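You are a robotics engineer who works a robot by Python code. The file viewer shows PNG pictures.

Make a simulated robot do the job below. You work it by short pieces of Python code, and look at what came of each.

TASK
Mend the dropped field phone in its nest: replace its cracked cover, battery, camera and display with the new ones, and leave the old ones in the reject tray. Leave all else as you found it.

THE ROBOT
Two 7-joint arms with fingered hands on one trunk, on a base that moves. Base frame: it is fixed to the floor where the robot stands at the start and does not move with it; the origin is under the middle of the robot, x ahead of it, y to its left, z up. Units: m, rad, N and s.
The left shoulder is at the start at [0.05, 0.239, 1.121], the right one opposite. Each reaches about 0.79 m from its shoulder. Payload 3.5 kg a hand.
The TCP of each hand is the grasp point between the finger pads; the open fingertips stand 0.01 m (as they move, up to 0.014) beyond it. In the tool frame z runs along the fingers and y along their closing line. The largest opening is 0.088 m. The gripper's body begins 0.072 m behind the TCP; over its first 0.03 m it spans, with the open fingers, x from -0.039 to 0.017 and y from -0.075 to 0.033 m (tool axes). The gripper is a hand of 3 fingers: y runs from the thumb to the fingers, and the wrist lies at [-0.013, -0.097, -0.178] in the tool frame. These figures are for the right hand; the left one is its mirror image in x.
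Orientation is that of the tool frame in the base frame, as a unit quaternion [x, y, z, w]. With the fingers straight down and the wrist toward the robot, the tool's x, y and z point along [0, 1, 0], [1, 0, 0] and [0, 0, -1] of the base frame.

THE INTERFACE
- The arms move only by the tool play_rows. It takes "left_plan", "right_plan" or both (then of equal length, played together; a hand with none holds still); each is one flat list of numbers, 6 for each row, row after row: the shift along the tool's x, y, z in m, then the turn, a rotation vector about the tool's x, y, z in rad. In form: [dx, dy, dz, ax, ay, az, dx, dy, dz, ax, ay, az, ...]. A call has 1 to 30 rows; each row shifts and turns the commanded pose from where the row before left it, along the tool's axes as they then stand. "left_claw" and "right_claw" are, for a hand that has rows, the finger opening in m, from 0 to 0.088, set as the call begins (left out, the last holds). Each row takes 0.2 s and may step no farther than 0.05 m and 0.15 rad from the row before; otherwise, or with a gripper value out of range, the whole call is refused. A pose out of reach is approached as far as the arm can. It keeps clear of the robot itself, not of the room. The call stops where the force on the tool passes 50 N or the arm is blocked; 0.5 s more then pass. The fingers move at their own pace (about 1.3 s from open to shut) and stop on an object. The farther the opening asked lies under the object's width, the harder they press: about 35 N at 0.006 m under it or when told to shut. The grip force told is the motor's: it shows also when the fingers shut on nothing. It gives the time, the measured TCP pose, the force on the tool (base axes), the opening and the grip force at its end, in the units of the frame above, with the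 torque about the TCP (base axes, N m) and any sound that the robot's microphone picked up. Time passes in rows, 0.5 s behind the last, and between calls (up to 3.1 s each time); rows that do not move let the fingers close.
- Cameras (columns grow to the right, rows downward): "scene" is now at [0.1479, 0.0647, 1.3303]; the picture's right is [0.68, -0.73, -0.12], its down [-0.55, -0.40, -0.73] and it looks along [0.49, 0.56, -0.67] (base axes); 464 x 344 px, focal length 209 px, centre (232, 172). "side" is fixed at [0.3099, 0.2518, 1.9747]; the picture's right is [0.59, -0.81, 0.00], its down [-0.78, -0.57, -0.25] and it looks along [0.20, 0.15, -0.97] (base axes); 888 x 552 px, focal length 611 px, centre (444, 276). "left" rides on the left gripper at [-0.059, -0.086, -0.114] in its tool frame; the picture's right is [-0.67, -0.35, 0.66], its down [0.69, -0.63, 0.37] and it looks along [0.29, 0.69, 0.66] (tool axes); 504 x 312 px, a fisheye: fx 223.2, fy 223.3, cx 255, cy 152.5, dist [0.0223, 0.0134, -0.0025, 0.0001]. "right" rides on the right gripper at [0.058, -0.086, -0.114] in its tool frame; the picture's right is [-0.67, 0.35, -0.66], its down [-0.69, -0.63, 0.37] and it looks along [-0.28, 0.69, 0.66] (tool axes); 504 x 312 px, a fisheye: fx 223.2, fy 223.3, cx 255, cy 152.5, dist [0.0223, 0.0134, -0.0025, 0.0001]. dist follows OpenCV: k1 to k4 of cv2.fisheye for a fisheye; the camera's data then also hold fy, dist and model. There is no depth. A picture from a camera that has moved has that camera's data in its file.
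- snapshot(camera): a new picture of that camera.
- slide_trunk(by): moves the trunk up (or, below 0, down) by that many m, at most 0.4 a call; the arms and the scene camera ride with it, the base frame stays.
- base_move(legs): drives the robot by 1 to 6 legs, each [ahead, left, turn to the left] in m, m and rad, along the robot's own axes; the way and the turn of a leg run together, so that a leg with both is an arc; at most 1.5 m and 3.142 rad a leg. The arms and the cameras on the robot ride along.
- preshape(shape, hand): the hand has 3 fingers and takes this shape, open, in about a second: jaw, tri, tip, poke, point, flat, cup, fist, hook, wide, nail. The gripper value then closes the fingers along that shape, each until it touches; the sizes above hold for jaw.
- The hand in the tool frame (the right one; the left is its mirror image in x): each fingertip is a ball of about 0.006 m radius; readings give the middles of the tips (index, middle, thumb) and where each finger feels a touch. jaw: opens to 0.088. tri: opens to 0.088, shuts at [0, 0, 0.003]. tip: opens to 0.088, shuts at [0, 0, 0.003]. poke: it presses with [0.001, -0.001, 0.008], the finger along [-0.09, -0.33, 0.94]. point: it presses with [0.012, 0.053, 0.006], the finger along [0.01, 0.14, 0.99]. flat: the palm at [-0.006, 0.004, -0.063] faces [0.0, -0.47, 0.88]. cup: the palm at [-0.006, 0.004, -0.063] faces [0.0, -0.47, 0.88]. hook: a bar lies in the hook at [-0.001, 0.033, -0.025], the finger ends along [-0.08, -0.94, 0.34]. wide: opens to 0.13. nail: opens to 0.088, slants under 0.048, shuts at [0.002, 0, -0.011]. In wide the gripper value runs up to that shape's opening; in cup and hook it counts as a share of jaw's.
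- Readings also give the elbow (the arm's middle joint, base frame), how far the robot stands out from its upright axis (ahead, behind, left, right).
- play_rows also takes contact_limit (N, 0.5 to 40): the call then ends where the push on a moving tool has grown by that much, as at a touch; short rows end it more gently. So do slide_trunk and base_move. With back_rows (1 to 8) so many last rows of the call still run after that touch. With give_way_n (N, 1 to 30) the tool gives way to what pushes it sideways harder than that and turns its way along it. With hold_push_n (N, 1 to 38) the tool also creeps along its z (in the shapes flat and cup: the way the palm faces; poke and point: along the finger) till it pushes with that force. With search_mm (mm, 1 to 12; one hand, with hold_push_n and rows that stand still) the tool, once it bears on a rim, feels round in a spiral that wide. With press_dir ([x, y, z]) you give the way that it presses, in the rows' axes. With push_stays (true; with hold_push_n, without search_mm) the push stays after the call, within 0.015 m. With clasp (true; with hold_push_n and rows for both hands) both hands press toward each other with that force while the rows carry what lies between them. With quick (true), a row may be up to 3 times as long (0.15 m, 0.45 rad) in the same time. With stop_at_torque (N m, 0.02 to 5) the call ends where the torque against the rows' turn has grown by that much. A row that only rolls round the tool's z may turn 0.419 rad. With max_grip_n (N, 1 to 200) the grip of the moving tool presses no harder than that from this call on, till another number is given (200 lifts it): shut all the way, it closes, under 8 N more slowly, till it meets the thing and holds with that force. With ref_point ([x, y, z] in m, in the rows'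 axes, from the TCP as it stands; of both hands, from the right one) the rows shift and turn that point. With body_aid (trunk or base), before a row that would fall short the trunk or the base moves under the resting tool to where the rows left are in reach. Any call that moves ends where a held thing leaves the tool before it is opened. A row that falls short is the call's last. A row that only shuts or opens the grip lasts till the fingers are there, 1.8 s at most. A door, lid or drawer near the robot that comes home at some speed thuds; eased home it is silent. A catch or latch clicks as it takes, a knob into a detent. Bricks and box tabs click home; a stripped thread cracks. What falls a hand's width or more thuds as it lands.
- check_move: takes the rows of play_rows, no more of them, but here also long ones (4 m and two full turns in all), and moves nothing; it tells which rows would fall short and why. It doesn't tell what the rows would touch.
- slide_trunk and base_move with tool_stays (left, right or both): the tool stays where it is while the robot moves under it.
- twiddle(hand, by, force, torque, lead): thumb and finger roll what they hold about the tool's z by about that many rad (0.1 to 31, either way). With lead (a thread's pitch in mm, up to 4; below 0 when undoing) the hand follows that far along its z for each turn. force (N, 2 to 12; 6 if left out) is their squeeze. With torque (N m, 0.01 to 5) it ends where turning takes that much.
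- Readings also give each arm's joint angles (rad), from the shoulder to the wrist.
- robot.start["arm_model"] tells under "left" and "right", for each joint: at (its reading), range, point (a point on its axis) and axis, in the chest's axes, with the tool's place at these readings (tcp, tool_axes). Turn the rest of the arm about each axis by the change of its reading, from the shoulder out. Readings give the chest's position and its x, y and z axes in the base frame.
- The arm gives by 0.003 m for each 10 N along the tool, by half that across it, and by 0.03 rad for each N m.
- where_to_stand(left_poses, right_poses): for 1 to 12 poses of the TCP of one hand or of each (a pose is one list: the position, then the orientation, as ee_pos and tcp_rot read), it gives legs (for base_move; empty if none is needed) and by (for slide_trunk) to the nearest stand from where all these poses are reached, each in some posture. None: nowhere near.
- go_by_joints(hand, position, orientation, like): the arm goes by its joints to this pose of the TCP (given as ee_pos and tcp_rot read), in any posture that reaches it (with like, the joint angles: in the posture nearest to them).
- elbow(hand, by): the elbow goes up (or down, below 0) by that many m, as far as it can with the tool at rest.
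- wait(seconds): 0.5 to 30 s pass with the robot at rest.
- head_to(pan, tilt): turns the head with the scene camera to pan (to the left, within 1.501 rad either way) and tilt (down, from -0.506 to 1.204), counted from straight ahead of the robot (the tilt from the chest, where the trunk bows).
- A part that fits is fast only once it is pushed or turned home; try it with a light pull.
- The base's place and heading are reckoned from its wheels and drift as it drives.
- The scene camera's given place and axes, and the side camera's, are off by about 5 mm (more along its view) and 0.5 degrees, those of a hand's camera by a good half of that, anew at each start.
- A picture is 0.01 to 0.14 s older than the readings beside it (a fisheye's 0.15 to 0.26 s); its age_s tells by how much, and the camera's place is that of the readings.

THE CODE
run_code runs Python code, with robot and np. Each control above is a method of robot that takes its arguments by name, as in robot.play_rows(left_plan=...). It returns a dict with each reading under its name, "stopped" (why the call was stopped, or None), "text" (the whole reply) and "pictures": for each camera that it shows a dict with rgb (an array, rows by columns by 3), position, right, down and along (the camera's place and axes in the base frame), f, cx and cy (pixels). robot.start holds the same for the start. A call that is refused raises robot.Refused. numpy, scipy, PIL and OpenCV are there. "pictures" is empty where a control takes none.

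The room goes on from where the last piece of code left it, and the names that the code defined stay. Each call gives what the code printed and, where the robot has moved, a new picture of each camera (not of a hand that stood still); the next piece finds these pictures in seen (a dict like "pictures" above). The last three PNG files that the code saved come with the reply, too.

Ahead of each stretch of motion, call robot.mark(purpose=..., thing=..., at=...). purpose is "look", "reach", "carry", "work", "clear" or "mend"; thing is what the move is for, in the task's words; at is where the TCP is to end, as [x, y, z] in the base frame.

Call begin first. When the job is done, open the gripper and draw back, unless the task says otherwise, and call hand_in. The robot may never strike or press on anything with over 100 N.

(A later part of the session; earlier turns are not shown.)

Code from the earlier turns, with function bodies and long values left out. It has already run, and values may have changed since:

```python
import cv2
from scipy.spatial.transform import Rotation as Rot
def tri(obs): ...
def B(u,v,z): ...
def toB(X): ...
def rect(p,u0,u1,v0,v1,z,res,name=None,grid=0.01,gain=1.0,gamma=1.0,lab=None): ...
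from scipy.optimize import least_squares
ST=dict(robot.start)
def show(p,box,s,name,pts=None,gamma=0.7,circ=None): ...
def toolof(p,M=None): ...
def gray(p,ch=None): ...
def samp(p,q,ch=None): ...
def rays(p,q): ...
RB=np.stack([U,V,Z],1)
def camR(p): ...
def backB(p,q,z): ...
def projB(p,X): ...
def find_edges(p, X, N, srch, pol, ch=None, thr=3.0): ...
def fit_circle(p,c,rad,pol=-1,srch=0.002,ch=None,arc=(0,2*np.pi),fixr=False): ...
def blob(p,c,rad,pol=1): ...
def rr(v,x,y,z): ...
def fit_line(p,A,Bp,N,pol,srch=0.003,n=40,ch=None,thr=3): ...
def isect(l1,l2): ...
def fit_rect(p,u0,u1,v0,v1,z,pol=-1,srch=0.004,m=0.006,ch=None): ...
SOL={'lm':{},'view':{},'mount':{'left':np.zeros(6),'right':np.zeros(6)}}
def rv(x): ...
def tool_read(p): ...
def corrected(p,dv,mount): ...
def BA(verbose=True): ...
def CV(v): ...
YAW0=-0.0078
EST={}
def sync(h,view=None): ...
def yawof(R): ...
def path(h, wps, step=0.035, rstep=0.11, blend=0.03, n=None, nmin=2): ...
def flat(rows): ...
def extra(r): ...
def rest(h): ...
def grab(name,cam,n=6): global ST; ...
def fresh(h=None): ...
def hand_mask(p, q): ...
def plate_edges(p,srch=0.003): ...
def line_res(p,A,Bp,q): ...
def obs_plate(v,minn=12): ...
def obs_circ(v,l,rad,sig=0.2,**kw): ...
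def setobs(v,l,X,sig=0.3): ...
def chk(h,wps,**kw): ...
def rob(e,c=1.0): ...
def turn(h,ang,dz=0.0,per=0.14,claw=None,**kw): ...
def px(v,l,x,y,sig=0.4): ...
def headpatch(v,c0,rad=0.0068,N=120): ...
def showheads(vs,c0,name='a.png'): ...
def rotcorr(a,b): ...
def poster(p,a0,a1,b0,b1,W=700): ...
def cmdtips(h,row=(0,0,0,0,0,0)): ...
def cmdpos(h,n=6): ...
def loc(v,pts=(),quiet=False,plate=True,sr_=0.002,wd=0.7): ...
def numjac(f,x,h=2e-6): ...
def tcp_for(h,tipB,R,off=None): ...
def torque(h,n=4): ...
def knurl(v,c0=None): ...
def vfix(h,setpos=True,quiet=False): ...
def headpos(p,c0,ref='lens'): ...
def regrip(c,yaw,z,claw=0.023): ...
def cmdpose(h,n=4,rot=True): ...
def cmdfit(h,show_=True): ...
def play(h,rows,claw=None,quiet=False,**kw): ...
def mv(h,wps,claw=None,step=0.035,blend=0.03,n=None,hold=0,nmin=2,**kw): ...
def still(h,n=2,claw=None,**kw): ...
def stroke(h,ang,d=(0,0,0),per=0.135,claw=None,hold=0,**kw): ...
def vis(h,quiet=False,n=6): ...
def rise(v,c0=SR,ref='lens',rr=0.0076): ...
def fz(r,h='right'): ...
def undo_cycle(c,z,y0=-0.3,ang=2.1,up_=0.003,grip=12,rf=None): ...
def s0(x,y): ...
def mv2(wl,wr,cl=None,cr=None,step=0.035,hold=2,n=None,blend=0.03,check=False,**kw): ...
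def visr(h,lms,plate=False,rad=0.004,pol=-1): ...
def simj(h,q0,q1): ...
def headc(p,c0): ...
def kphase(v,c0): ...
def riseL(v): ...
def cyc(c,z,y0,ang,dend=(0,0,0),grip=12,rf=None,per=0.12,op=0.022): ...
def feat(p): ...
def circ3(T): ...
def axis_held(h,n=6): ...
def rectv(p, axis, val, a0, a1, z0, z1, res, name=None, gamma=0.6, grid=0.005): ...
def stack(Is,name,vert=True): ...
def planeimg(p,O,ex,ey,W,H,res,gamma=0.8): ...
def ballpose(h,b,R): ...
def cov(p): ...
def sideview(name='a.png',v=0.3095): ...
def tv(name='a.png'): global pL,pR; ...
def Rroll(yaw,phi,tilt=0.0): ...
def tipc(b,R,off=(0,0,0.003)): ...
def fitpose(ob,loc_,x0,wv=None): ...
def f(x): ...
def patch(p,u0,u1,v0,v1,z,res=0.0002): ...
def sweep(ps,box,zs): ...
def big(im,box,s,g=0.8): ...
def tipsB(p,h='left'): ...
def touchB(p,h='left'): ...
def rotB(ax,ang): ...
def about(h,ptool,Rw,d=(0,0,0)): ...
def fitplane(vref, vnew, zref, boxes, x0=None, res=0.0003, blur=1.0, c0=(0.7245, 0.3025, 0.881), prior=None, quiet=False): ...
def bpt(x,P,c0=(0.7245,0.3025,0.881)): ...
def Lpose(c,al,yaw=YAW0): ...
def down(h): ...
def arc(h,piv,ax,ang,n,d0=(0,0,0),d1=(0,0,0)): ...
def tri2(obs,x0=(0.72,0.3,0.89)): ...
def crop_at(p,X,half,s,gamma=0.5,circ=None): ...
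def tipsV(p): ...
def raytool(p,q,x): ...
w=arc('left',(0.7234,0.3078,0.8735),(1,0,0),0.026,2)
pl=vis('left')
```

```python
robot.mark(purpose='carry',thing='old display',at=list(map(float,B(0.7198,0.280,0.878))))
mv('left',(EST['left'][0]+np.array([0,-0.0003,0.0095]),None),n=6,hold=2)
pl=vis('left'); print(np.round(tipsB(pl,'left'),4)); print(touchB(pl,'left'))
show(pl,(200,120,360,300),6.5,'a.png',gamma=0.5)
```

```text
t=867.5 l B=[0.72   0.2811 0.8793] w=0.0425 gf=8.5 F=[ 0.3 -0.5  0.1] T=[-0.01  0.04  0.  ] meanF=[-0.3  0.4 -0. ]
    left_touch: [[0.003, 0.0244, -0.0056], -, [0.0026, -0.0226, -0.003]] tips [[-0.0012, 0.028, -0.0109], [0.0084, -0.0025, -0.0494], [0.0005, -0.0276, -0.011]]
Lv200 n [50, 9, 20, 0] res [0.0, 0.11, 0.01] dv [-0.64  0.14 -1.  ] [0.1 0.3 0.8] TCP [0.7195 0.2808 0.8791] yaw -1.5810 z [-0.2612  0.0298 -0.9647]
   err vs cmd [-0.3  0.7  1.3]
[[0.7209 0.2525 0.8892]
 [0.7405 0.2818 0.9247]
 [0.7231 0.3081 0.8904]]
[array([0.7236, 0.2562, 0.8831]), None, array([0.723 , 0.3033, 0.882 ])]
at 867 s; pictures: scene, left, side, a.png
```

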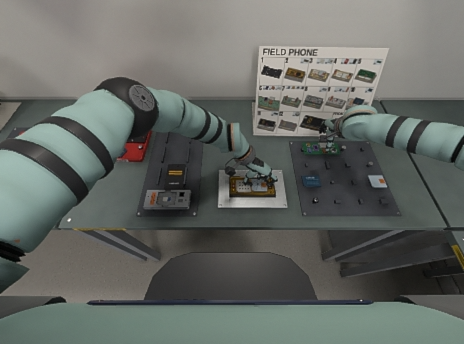

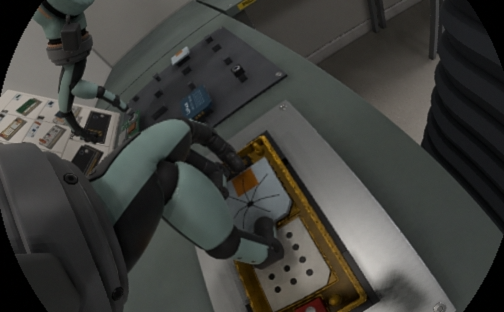

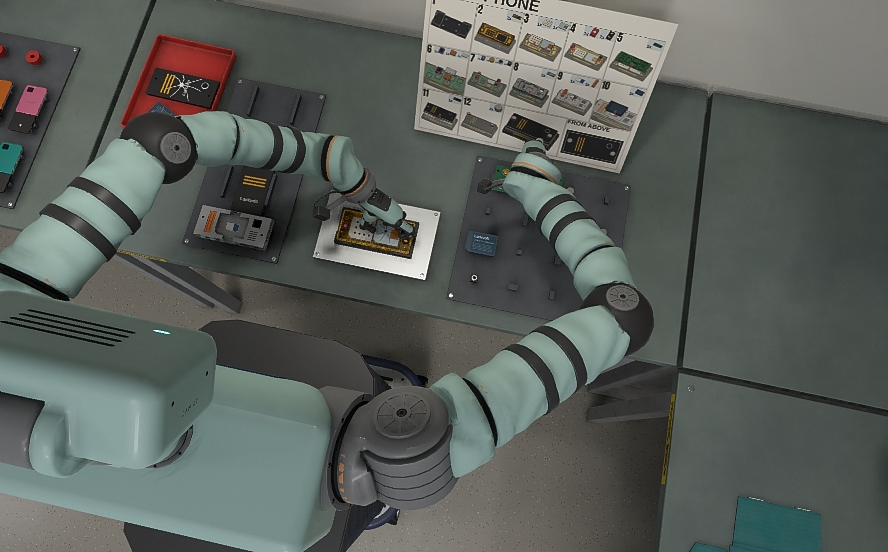

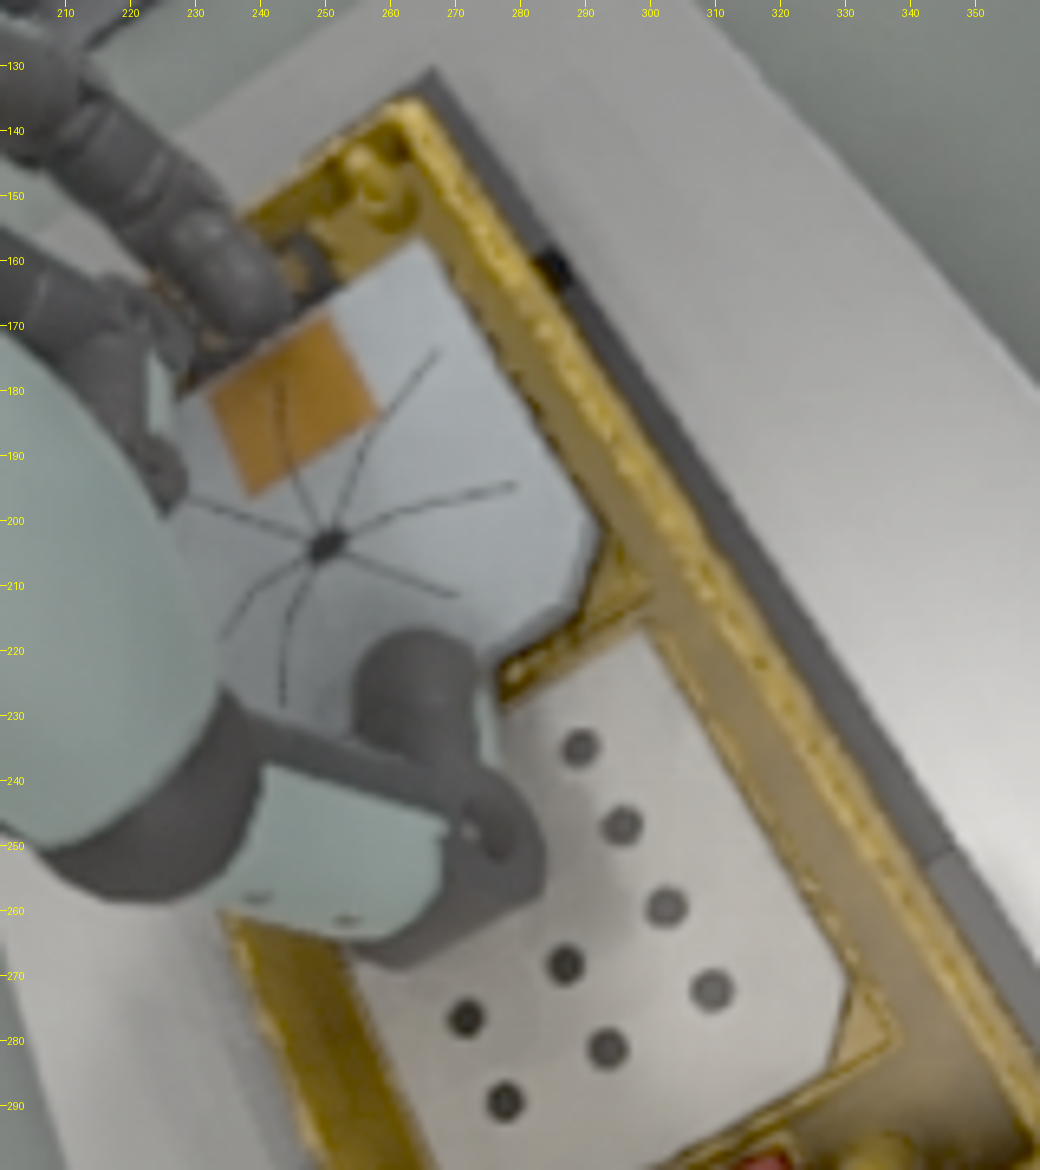

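```python
pS=CV('Sx')
rect(pS,0.82,1.07,0.67,0.87,0.858,0.00025,'a.png',grid=0.02,gamma=0.7)
DISP_GRIP=dict(tp=toB(CV('Lv199')['tp']),R=CV('Lv199')['tR'])
for yaw in (-1.2,-0.8,-0.4,0.0):
    Rt=Rroll(yaw,-0.26)
    wps=[((0.722,0.285,0.925),None),((0.80,0.55,0.945),Rroll((yaw-1.57)/2,-0.26)),((0.875,0.74,0.915),Rt),((0.875,0.742,0.858),Rt)]
    print(yaw); chk('left',wps,step=0.03)
```

```text
-1.2
left hand would fall short: row 18, 19, 20, 21, 22 (row 18: the arm is stretched; short by 0.01 m and 0.0 rad; the last pose is in reach with the trunk moved by -0.2 m; with body_aid the robot looks for a place from which the rows are in reach)
left fingertips at the last pose, as now bent (base frame): [[0.515, 1.017, 0.869], [0.506, 1.051, 0.903], [0.476, 1.056, 0.868]]
-0.8
left hand would fall short: row 20, 21, 22 (row 20: the arm is stretched; short by 0.007 m and 0.0 rad; the last pose is in reach with the trunk moved by -0.1 m; with body_aid the robot looks for a place from which the rows are in reach)
left fingertips at the last pose, as now bent (base frame): [[0.521, 1.027, 0.869], [0.499, 1.055, 0.903], [0.47, 1.048, 0.868]]
-0.4
every row is in reach
left fingertips at the last pose, as now bent (base frame): [[0.522, 1.038, 0.869], [0.491, 1.056, 0.904], [0.467, 1.038, 0.869]]
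0.0
every row is in reach
left fingertips at the last pose, as now bent (base frame): [[0.519, 1.048, 0.869], [0.484, 1.053, 0.903], [0.468, 1.027, 0.869]]
at 867 s; pictures: scene, side, a.png
```

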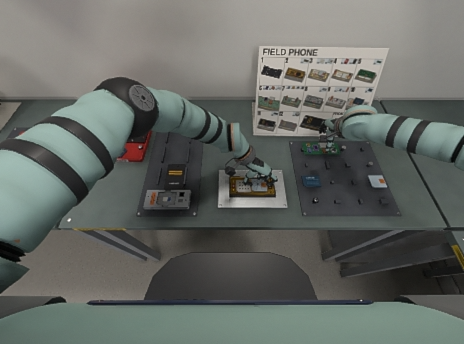

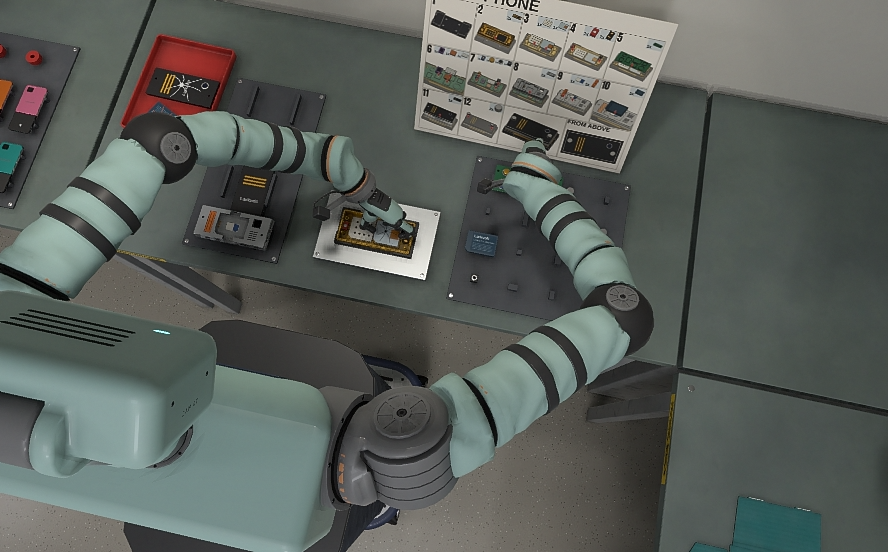

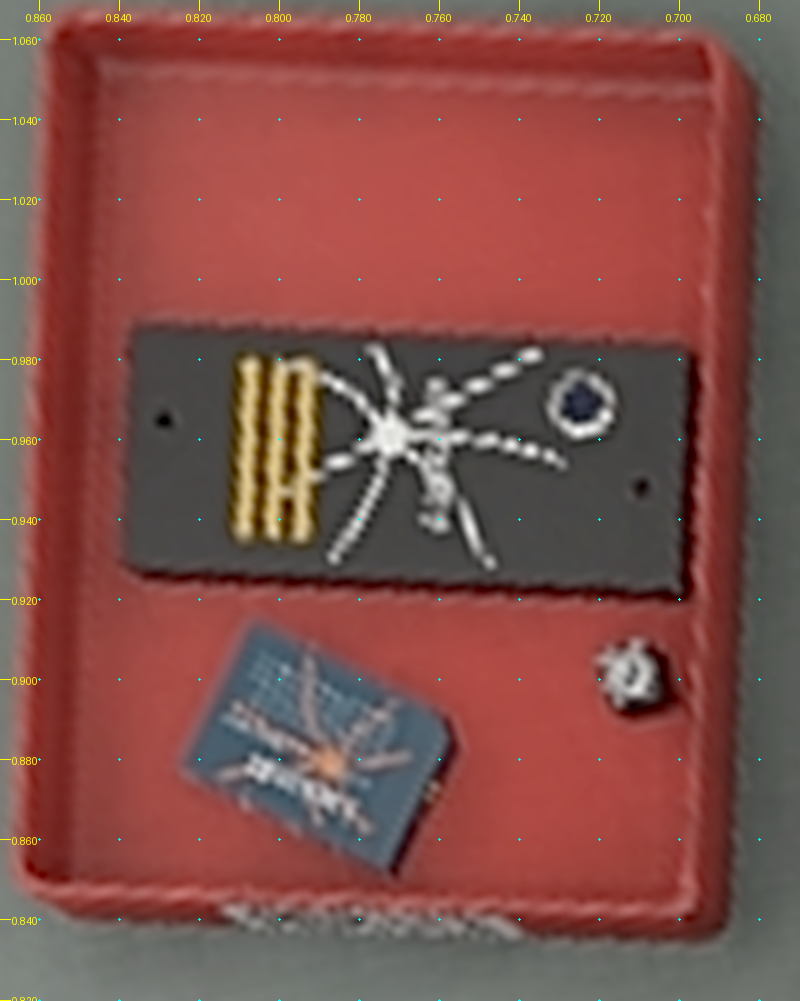

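```python
Rl0=EST['left'][1]
def rz(a): return RB@Rot.from_rotvec([0,0,a]).as_matrix()@RB.T
Rt=rz(1.55)@Rl0
wl=[((0.722,0.285,0.925),None),((0.80,0.55,0.95),rz(0.8)@Rl0),((0.915,0.762,0.915),Rt),((0.920,0.765,0.875),Rt)]
chk('left',wl+[((0.920,0.765,0.859),Rt)],step=0.03)
RNr=Rroll(YAW0+np.pi/2,0.26)
wr=[((0.81,-0.04,0.93),Rroll(0.8,0.1)),((0.737,-0.118,0.905),RNr)]
chk('right',wr+[((0.737,-0.118,0.868),RNr),((0.737,-0.118,0.92),RNr),((0.72,0.28,0.92),RNr),((0.72,0.28,0.872),RNr)],step=0.04)
```

```text
every row is in reach
left fingertips at the last pose, as now bent (base frame): [[0.551, 1.087, 0.869], [0.517, 1.093, 0.904], [0.5, 1.067, 0.87]]
right hand would fall short: row 15, 16 (row 15: the arm is stretched; short by 0.004 m and 0.035 rad; another posture of the arm reaches the last pose; with body_aid the robot looks for a place from which the rows are in reach)
right fingertips at the last pose, as now bent (base frame): [[0.52, 0.584, 0.87], [0.533, 0.589, 0.867], [0.557, 0.513, 0.869]]
at 867 s; pictures: scene, side
```

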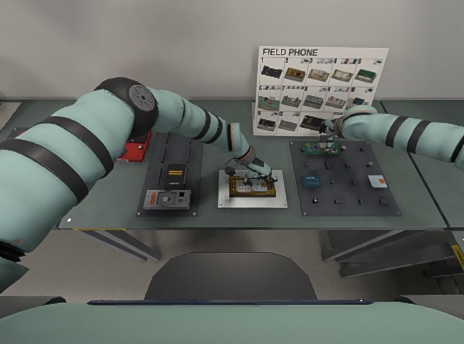

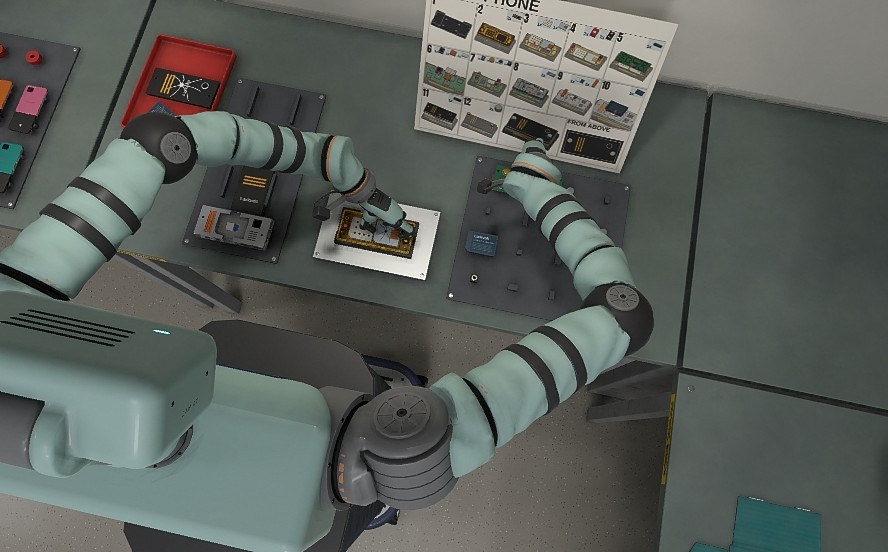

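```python
for ph in (0.26,0.15,0.0,-0.2):
    R_=Rroll(YAW0+np.pi/2,ph)
    print(ph); chk('right',[((0.81,-0.04,0.93),Rroll(0.8,ph/2)),((0.737,-0.118,0.905),R_),((0.737,-0.118,0.866),R_)],step=0.04)
    chk('right',[((0.81,-0.04,0.93),Rroll(0.8,ph/2)),((0.737,-0.118,0.905),R_),((0.72,0.28,0.92),R_),((0.72,0.28,0.872),R_)],step=0.04)
print(ST['right_joint angles'],ST['right_elbow'])
```

```text
0.26
right hand would fall short: row 16, 17, 18 (row 16: the arm is stretched; short by 0.015 m and 0.087 rad; the last pose is in reach with the trunk moved by -0.15 m; with body_aid the robot looks for a place from which the rows are in reach)
right fingertips at the last pose, as now bent (base frame): [[0.699, 0.228, 0.864], [0.712, 0.233, 0.861], [0.735, 0.158, 0.863]]
right hand would fall short: row 15 (row 15: the arm is stretched; short by 0.008 m and 0.052 rad; another posture of the arm reaches the last pose; with body_aid the robot looks for a place from which the rows are in reach)
right fingertips at the last pose, as now bent (base frame): [[0.521, 0.584, 0.87], [0.533, 0.589, 0.867], [0.557, 0.514, 0.869]]
0.15
right hand would fall short: row 17, 18 (row 17: the arm is stretched; short by 0.008 m and 0.0 rad; the last pose is in reach with the trunk moved by -0.15 m; with body_aid the robot looks for a place from which the rows are in reach)
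right fingertips at the last pose, as now bent (base frame): [[0.699, 0.228, 0.864], [0.712, 0.234, 0.861], [0.736, 0.158, 0.863]]
every row is in reach
right fingertips at the last pose, as now bent (base frame): [[0.521, 0.585, 0.869], [0.533, 0.59, 0.867], [0.557, 0.515, 0.868]]
0.0
every row is in reach
right fingertips at the last pose, as now bent (base frame): [[0.7, 0.228, 0.863], [0.713, 0.234, 0.863], [0.737, 0.158, 0.863]]
every row is in reach
right fingertips at the last pose, as now bent (base frame): [[0.522, 0.585, 0.868], [0.534, 0.591, 0.868], [0.558, 0.515, 0.868]]
-0.2
every row is in reach
right fingertips at the last pose, as now bent (base frame): [[0.701, 0.229, 0.862], [0.713, 0.234, 0.865], [0.737, 0.158, 0.863]]
every row is in reach
right fingertips at the last pose, as now bent (base frame): [[0.522, 0.585, 0.868], [0.535, 0.59, 0.871], [0.558, 0.515, 0.869]]
[0.963, 1.044, -1.351, 1.445, 0.942, -0.838, 1.246] [0.5407, 0.1577, 1.2259]
at 867 s; pictures: scene, side
```

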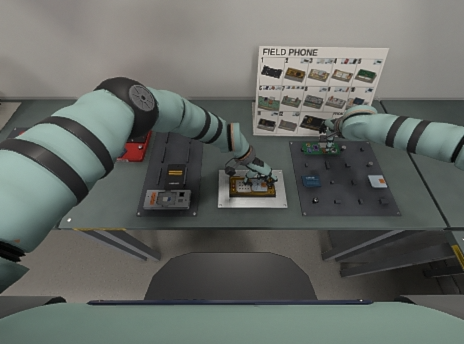

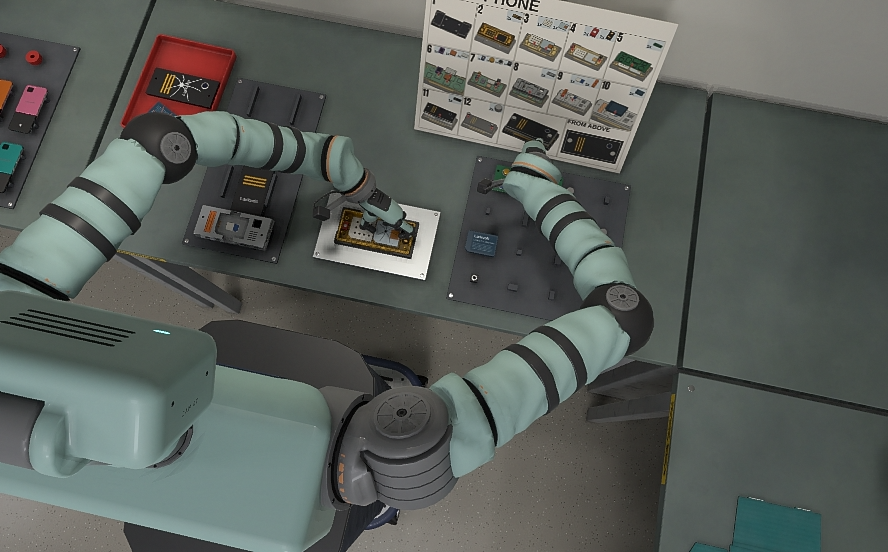

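```python
RNr=Rroll(YAW0+np.pi/2,0.05)
wr=[((0.81,-0.04,0.93),Rroll(0.8,0.02)),((0.739,-0.118,0.905),RNr)]
chk('right',wr+[((0.739,-0.118,0.864),RNr)],step=0.04)
wl=[((0.721,0.282,0.925),None),((0.80,0.55,0.95),rz(0.8)@Rl0),((0.915,0.762,0.915),Rt),((0.920,0.765,0.878),Rt)]
mv2(wl,wr,step=0.026,check=True)
robot.mark(purpose='carry',thing='old display',at=list(map(float,B(0.92,0.765,0.86))))
mv2(wl,wr,step=0.026,hold=2,blend=0.04)
grab('Lt6','left'); SOL['view']['Lt6']=np.zeros(6); pl=CV('Lt6'); grab('Rd1','right'); SOL['view']['Rd1']=np.zeros(6); pr=CV('Rd1')
show(pl,(120,60,400,312),4.4,'a.png',gamma=0.6)
show(pr,(100,60,400,312),4,'b.png',gamma=0.6)
grab('Sx','side',4); ps=CV('Sx'); rect(ps,0.68,0.77,0.22,0.385,0.876,0.00015,'c.png',gamma=0.7)
```

```text
every row is in reach
right fingertips at the last pose, as now bent (base frame): [[0.702, 0.229, 0.861], [0.714, 0.235, 0.86], [0.738, 0.159, 0.861]]
every row is in reach
left fingertips at the last pose, as now bent (base frame): [[0.551, 1.088, 0.888], [0.517, 1.094, 0.923], [0.5, 1.068, 0.889]]
right fingertips at the last pose, as now bent (base frame): [[0.702, 0.229, 0.902], [0.714, 0.235, 0.901], [0.738, 0.159, 0.902]]
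t=873.7 stop=None
 left B=[0.9216 0.7661 0.8783] w=0.0425 gf=7.9 F=[0.  0.3 0.5] T=[ 0.01 -0.01 -0.05]
 right B=[ 0.7384 -0.1159  0.9041] w=0.0670 gf=0.0 F=[ 0.5  1.3 -0.4] T=[ 0.02  0.01 -0.01]
  > left_touch: [[0.003, 0.0252, -0.0054], -, [0.0025, -0.0236, -0.0043]]
at 874 s; pictures: scene, right, left, side, a.png, b.png, c.png
```

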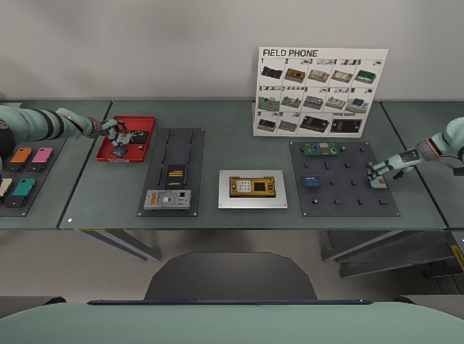

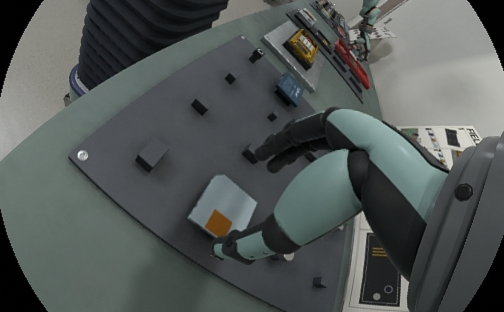

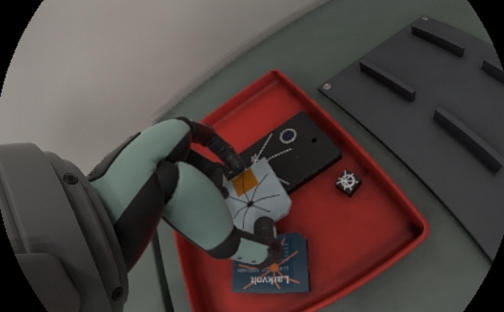

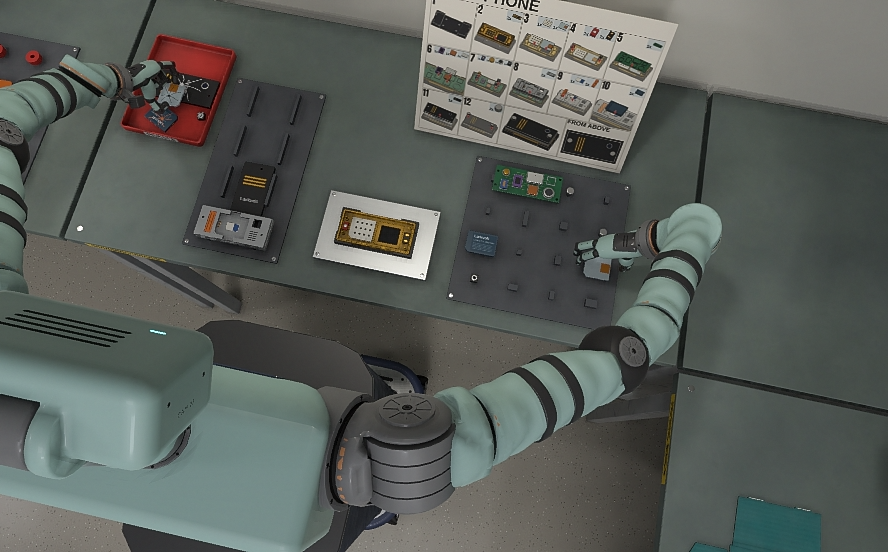

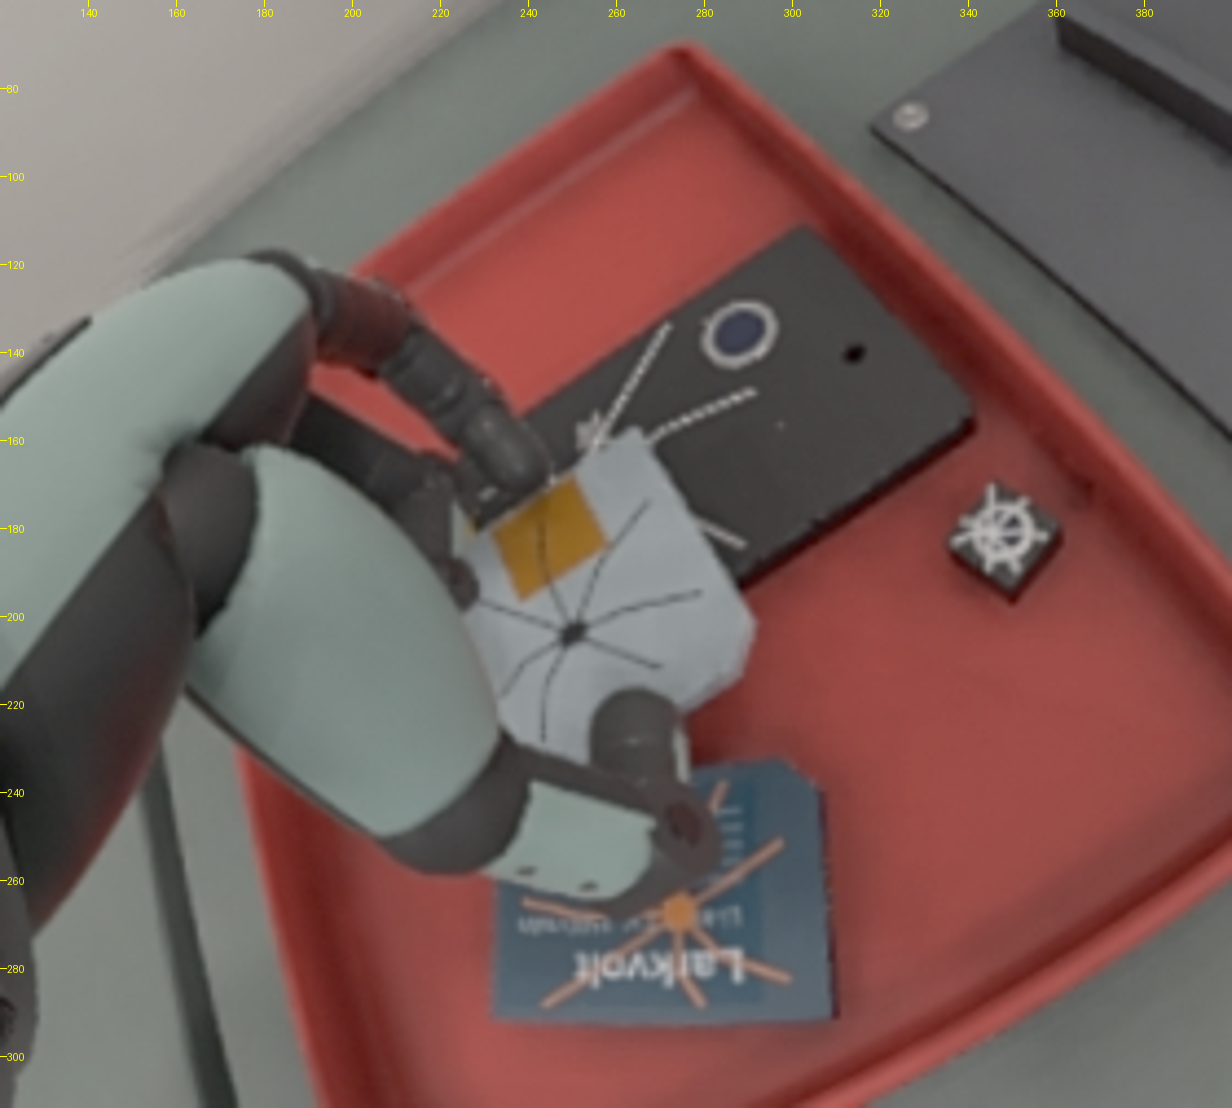

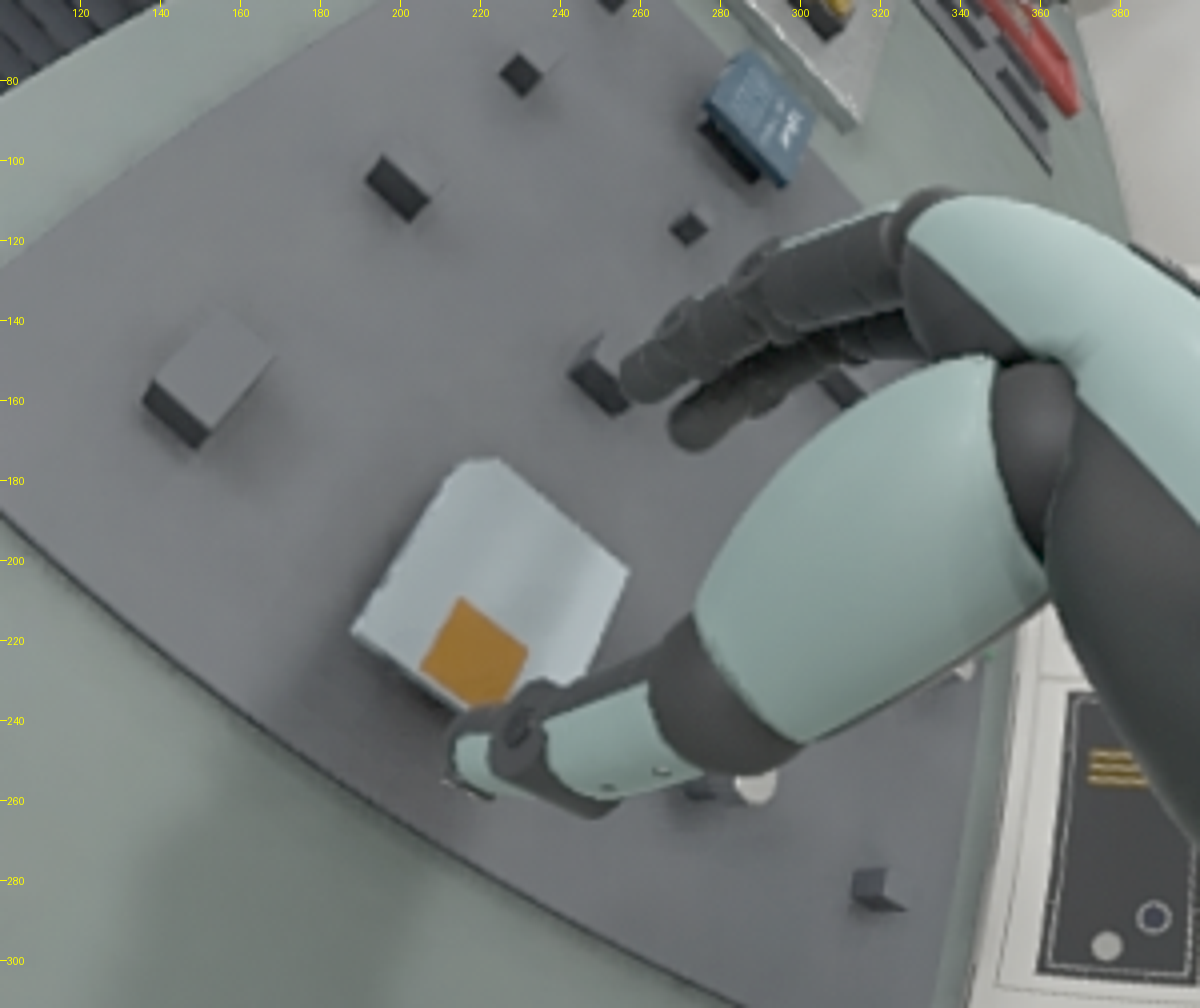

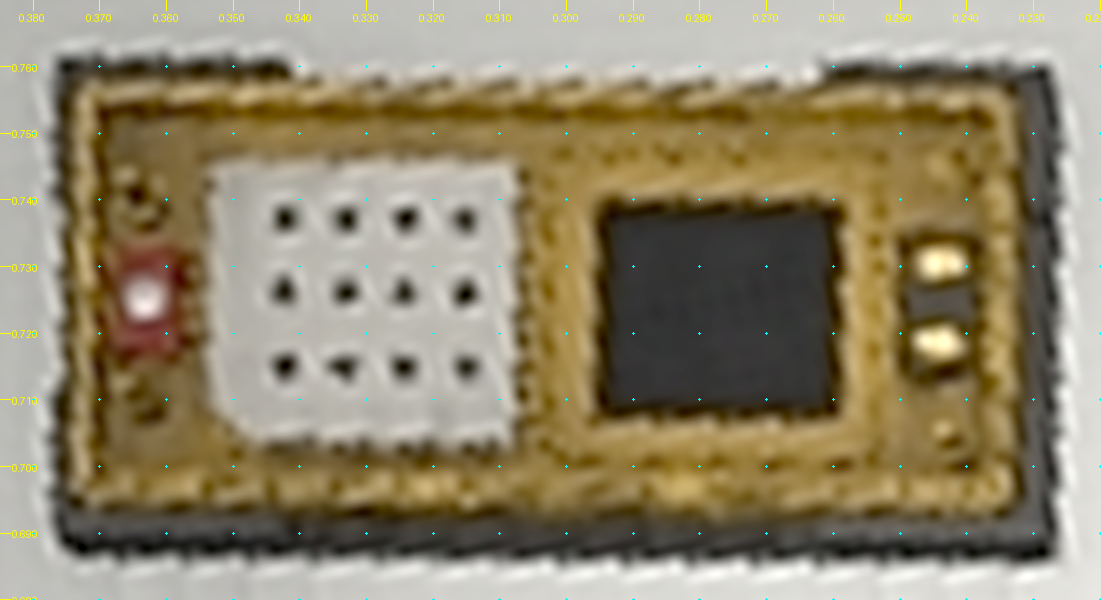

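```python
chk('left',[((0.929,0.765,0.868),Rt),((0.929,0.765,0.856),Rt)],step=0.004)
robot.mark(purpose='carry',thing='old display',at=list(map(float,B(0.929,0.765,0.859))))
mv('left',[((0.929,0.765,0.868),Rt),((0.929,0.765,0.856),Rt)],step=0.004,blend=0.006,contact_limit=1.5,hold=1)
grab('Lt7','left'); SOL['view']['Lt7']=np.zeros(6); pl=CV('Lt7')
show(pl,(120,60,400,312),4.4,'a.png',gamma=0.6)
show(pr,(175,160,275,260),11,'b.png',gamma=0.7)
```

```text
every row is in reach
left fingertips at the last pose, as now bent (base frame): [[0.558, 1.091, 0.866], [0.525, 1.097, 0.901], [0.508, 1.071, 0.867]]
t=875.8 l B=[0.929  0.7669 0.8614] w=0.0423 gf=7.8 F=[ 0.3 -0.3 -0.2] T=[-0.01  0.   -0.01]
    left_touch: [[0.0028, 0.0242, -0.0052], -, [0.0036, -0.0231, -0.0039]] tips [[-0.0007, 0.0274, -0.011], [0.0084, -0.0025, -0.0494], [0.0005, -0.0276, -0.011]]
  > stopped in row 8 (left hand): the force on the tool changed by as much as was asked; the commanded pose now lies on the row's line, as far along as the tool got
 cmd left [0.9287 0.7649 0.8612] yaw -0.0289 z [-0.0324 -0.2562 -0.9661] rms 0.22
at 876 s; pictures: scene, left, side, a.png, b.png
```

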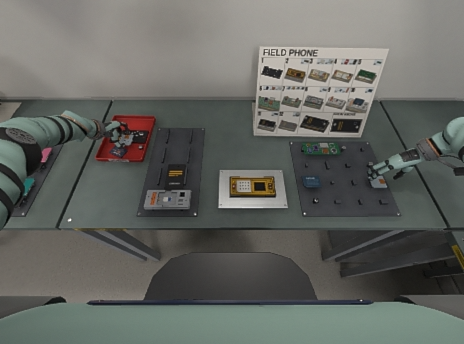

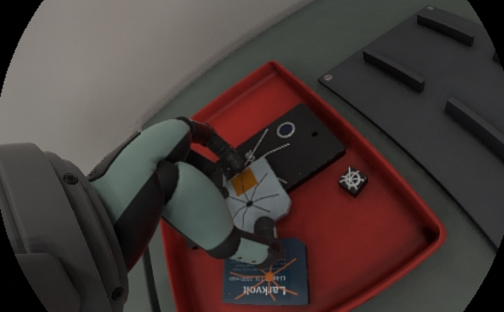

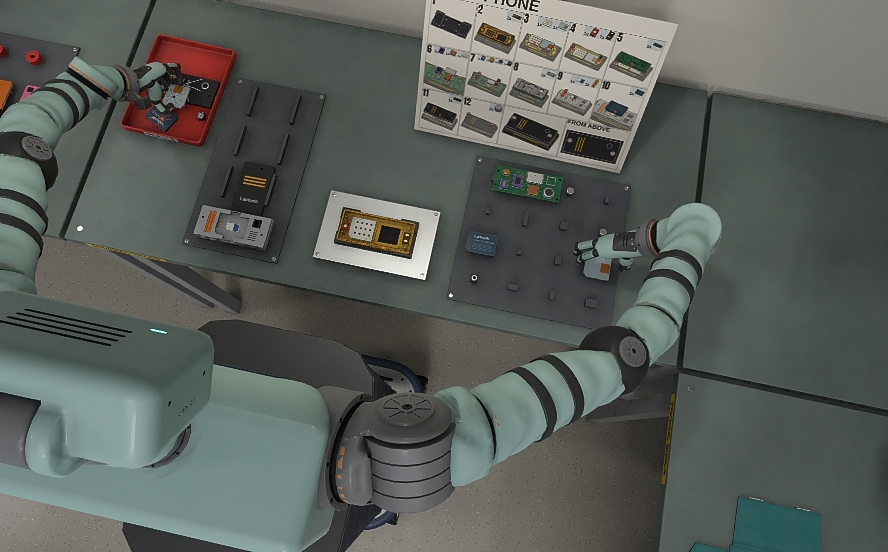

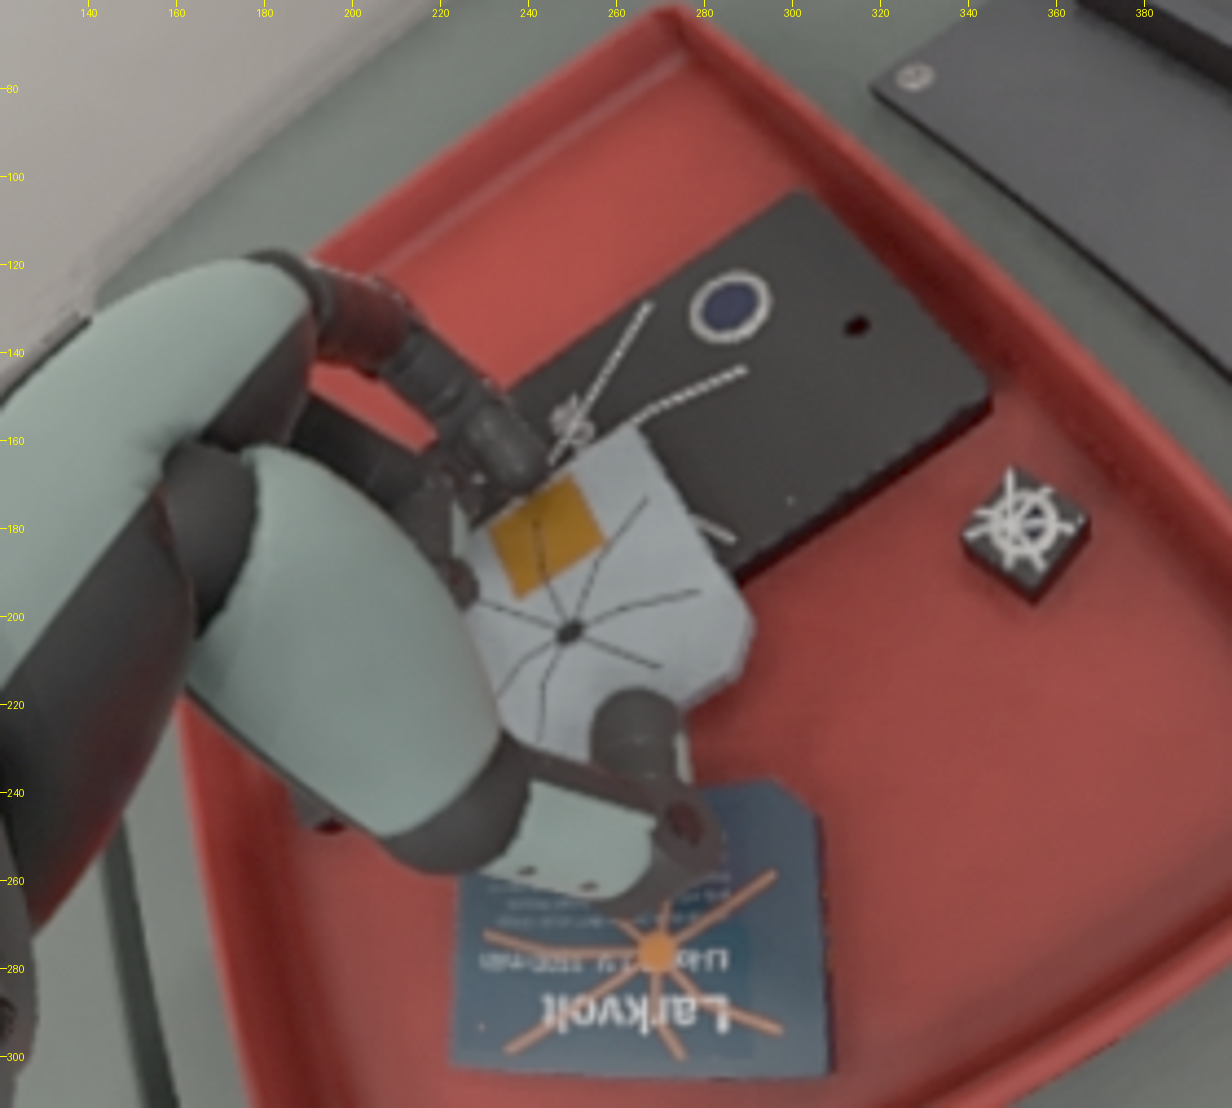

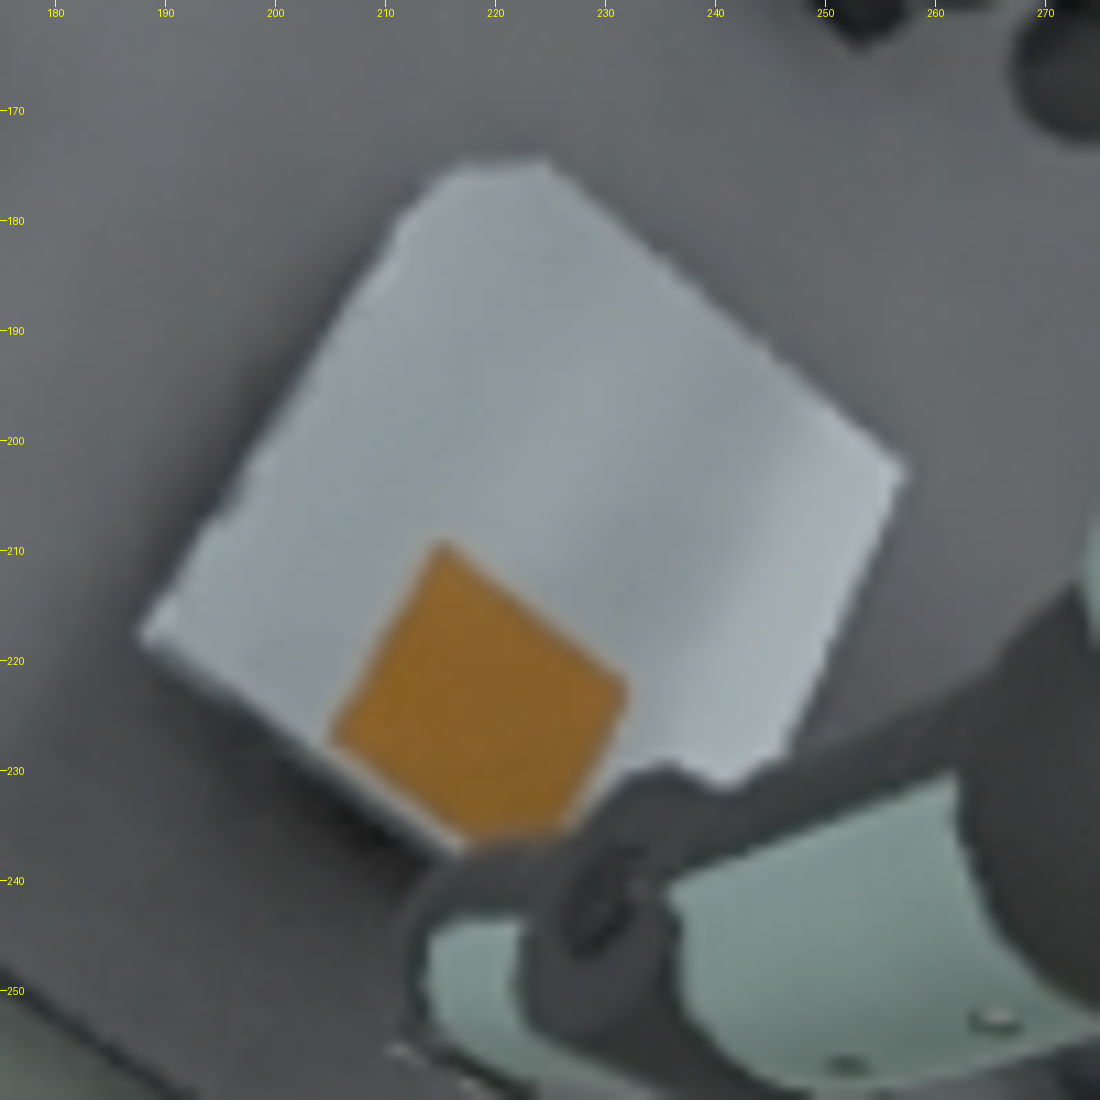

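```python
robot.mark(purpose='clear',thing='old display',at=list(map(float,B(0.92,0.76,0.92))))
still('left',3,claw=0.050); cmdfit('left',False)
RST=Rroll(-0.1,-0.75)
wl=[((0.925,0.764,0.915),Rt),((0.80,0.58,0.945),Rroll(-0.05,-0.5)),((0.7245,0.425,0.925),RST)]
chk('left',wl,step=0.04)
mv('left',wl,step=0.04,hold=2)
pl=vis('left')
def edgepts(p,P0,P1,nrm,sr=2.5,n=14,ch=None,pol=-1,t0=0.1,t1=0.9):
    g=p['rgb'].astype(float); g=g.mean(2) if ch is None else g@np.array(ch,float)
    out=[]
    for t in np.linspace(t0,t1,n):
        X=P0+(P1-P0)*t; q=projB(p,X); tq=projB(p,X+(P1-P0)*0.01)-q; tq/=np.linalg.norm(tq); nq=np.array([-tq[1],tq[0]])
        if nq@(projB(p,X+nrm*1e-3)-q)<0: nq=-nq
        s=np.arange(-sr,sr+.01,0.125)
        prof=np.mean([cv2.remap(g.astype(np.float32),(q[0]+s*nq[0]+k*tq[0]-0.5).astype(np.float32)[None],(q[1]+s*nq[1]+k*tq[1]-0.5).astype(np.float32)[None],cv2.INTER_CUBIC)[0] for k in(-1,-.5,0,.5,1)],0)
        d=np.gradient(cv2.GaussianBlur(prof[None],(0,0),2)[0])*(pol if pol else 1); d=d if pol else np.abs(d); k=int(np.argmax(d))
        if 0<k<len(s)-1 and d[k]>0.35: out.append((t,q+s[k]*nq,nq))
    return out
def opose(x,P): return Rot.from_rotvec([x[4],x[5],0]).apply(Rot.from_rotvec([0,0,x[3]]).apply(np.asarray(P,float)))+x[:3]
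def fitedges(ps,E,x0,sig=(0.003,0.003,0.003,0.05,1e-4,1e-4),srs=(3.5,2.0,1.5),verbose=True,xp=None):
    # ps: list of (view, list of edge indices); E: list of (P0,P1,normal,channel,polarity,t0,t1)
    x=np.array(x0,float); xp=x.copy() if xp is None else np.array(xp)
    for sr in srs:
        O=[]
        for p,ids in ps:
            for i in ids:
                P0,P1,nr,ch,pol,t0,t1=E[i]; A,Bq=opose(x,P0),opose(x,P1)
                for t,q,nq in edgepts(p,A,Bq,opose(x,nr)-opose(x,(0,0,0)),sr=sr,ch=ch,pol=pol,t0=t0,t1=t1,n=max(4,int(np.linalg.norm(Bq-A)*(t1-t0)/0.002))): O.append((p,i,np.array(P0)+(np.array(P1)-np.array(P0))*t,q,nq))
        def res(x): return np.array([(projB(p,opose(x,P))-q)@nq for p,i,P,q,nq in O])
        f=lambda x:np.r_[rob(res(x)/0.25,1.5)*0.6,(x-xp)/np.array(sig)]
        s=least_squares(f,x,x_scale=1e-3,jac=lambda x:numjac(f,x)); x=s.x
    r=res(x); C=np.linalg.inv(s.jac.T@s.jac)
    if verbose: print('x',np.round(x,4),'sd',np.round(np.sqrt(np.diag(C))*1e3,2),{(ps.index(next(a for a in ps if a[0] is p)) if False else [id(a[0]) for a in ps].index(id(p)),i):round(float(np.median([r[k] for k,o in enumerate(O) if o[0] is p and o[1]==i])),2) for p,i,_,_,_ in O})
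    return x
def dispE(a=0.022,b=0.024,c=0.006,o=0.0087,o0=-0.0225,o1=-0.0064):
    blue=(-1,0,1)
    return [((-a,-b,0),(-a,b-c,0),(-1,0,0),None,-1,.08,.92),((-a+c,b,0),(a,b,0),(0,1,0),None,-1,.08,.92),((a,b,0),(a,-b,0),(1,0,0),None,-1,.06,.55),((-a,-b,0),(-o,-b,0),(0,-1,0),None,-1,.15,.85),
            ((-o,o0,0),(-o,o1,0),(-1,0,0),blue,1,.15,.85),((-o,o1,0),(o,o1,0),(0,1,0),blue,1,.15,.85),((o,o1,0),(o,o0,0),(1,0,0),blue,1,.1,.6),((-a,b-c,0),(-a+c,b,0),(-1,1,0),None,-1,.25,.75)]
pb=CV('Lv196'); pc=CV('Lv197'); pa=CV('Lv195')
xo=fitedges([(pb,[0,1,3,4,5,6,7]),(pc,[0,3,4,5,7]),(pa,[0,1,2,3,4,5,6,7])],dispE(),(0.7241,0.280,0.8781,0,0,0))
xn=fitedges([(pr,[0,1,2,3,4,5,6,7])],dispE(),(0.7415,-0.118,0.8705,0,0,0),srs=(6,4,2,1.5))
print([np.round(backB(pr,np.array(q),0.8705),4) for q in((187.6,217.8),(257.5,202.3),(215.2,208.8),(232.3,222.2))])
```

```text
t=877.7 l B=[0.9289 0.7658 0.8622] w=0.0497 gf=0.0 F=[-0.3 -0.2  0.5] T=[-0.02 -0.01  0.01] meanF=[-0.   0.  -0.1]
every row is in reach
left fingertips at the last pose, as now bent (base frame): [[0.514, 0.701, 0.932], [0.473, 0.715, 0.949], [0.454, 0.681, 0.932]]
t=881.7 l B=[0.7242 0.4254 0.9242] w=0.0497 gf=0.1 F=[ 0.2 -0.4 -0.4] T=[ 0.02 -0.01  0.  ] meanF=[-0.2 -0.   0. ]
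Lv201 n [50, 42, 50, 1] res [-0.03, 0.06, -0.03, 0.16] dv [ 1.22 -1.32  0.54] [-1.9  0.8  0.3] TCP [0.7259 0.4234 0.9247] yaw -0.1021 z [-0.0708 -0.6792 -0.7306]
   err vs cmd [ 1.4 -1.6 -0.3]
x [ 0.7245  0.2796  0.8775 -0.0089  0.      0.    ] sd [0.07 0.14 0.19 3.55 0.1  0.1 ] {(0, 0): 0.13, (0, 1): -0.24, (0, 3): -0.06, (0, 4): -0.13, (0, 5): -0.37, (0, 6): -0.05, (0, 7): 0.07, (1, 0): 0.12, (1, 3): -0.12, (1, 4): -0.26, (1, 5): 0.07, (1, 7): 0.2, (2, 0): -0.13, (2, 1): 0.25, (2, 2): 0.38, (2, 3): 0.13, (2, 4): -0.26, (2, 5): 0.06, (2, 6): 0.14, (2, 7): 0.18}
x [ 0.7411 -0.119   0.873  -0.006  -0.     -0.    ] sd [0.2  0.29 0.44 5.32 0.1  0.1 ] {(0, 0): -0.64, (0, 1): 0.13, (0, 2): -0.12, (0, 3): 0.19, (0, 4): 0.21, (0, 5): -0.37, (0, 6): -0.59, (0, 7): 0.74}
[array([ 0.7191, -0.1426,  0.8705]), array([ 0.7646, -0.0931,  0.8705]), array([ 0.7335, -0.1234,  0.8705]), array([ 0.7511, -0.1236,  0.8705])]
at 882 s; pictures: scene, left, side
```

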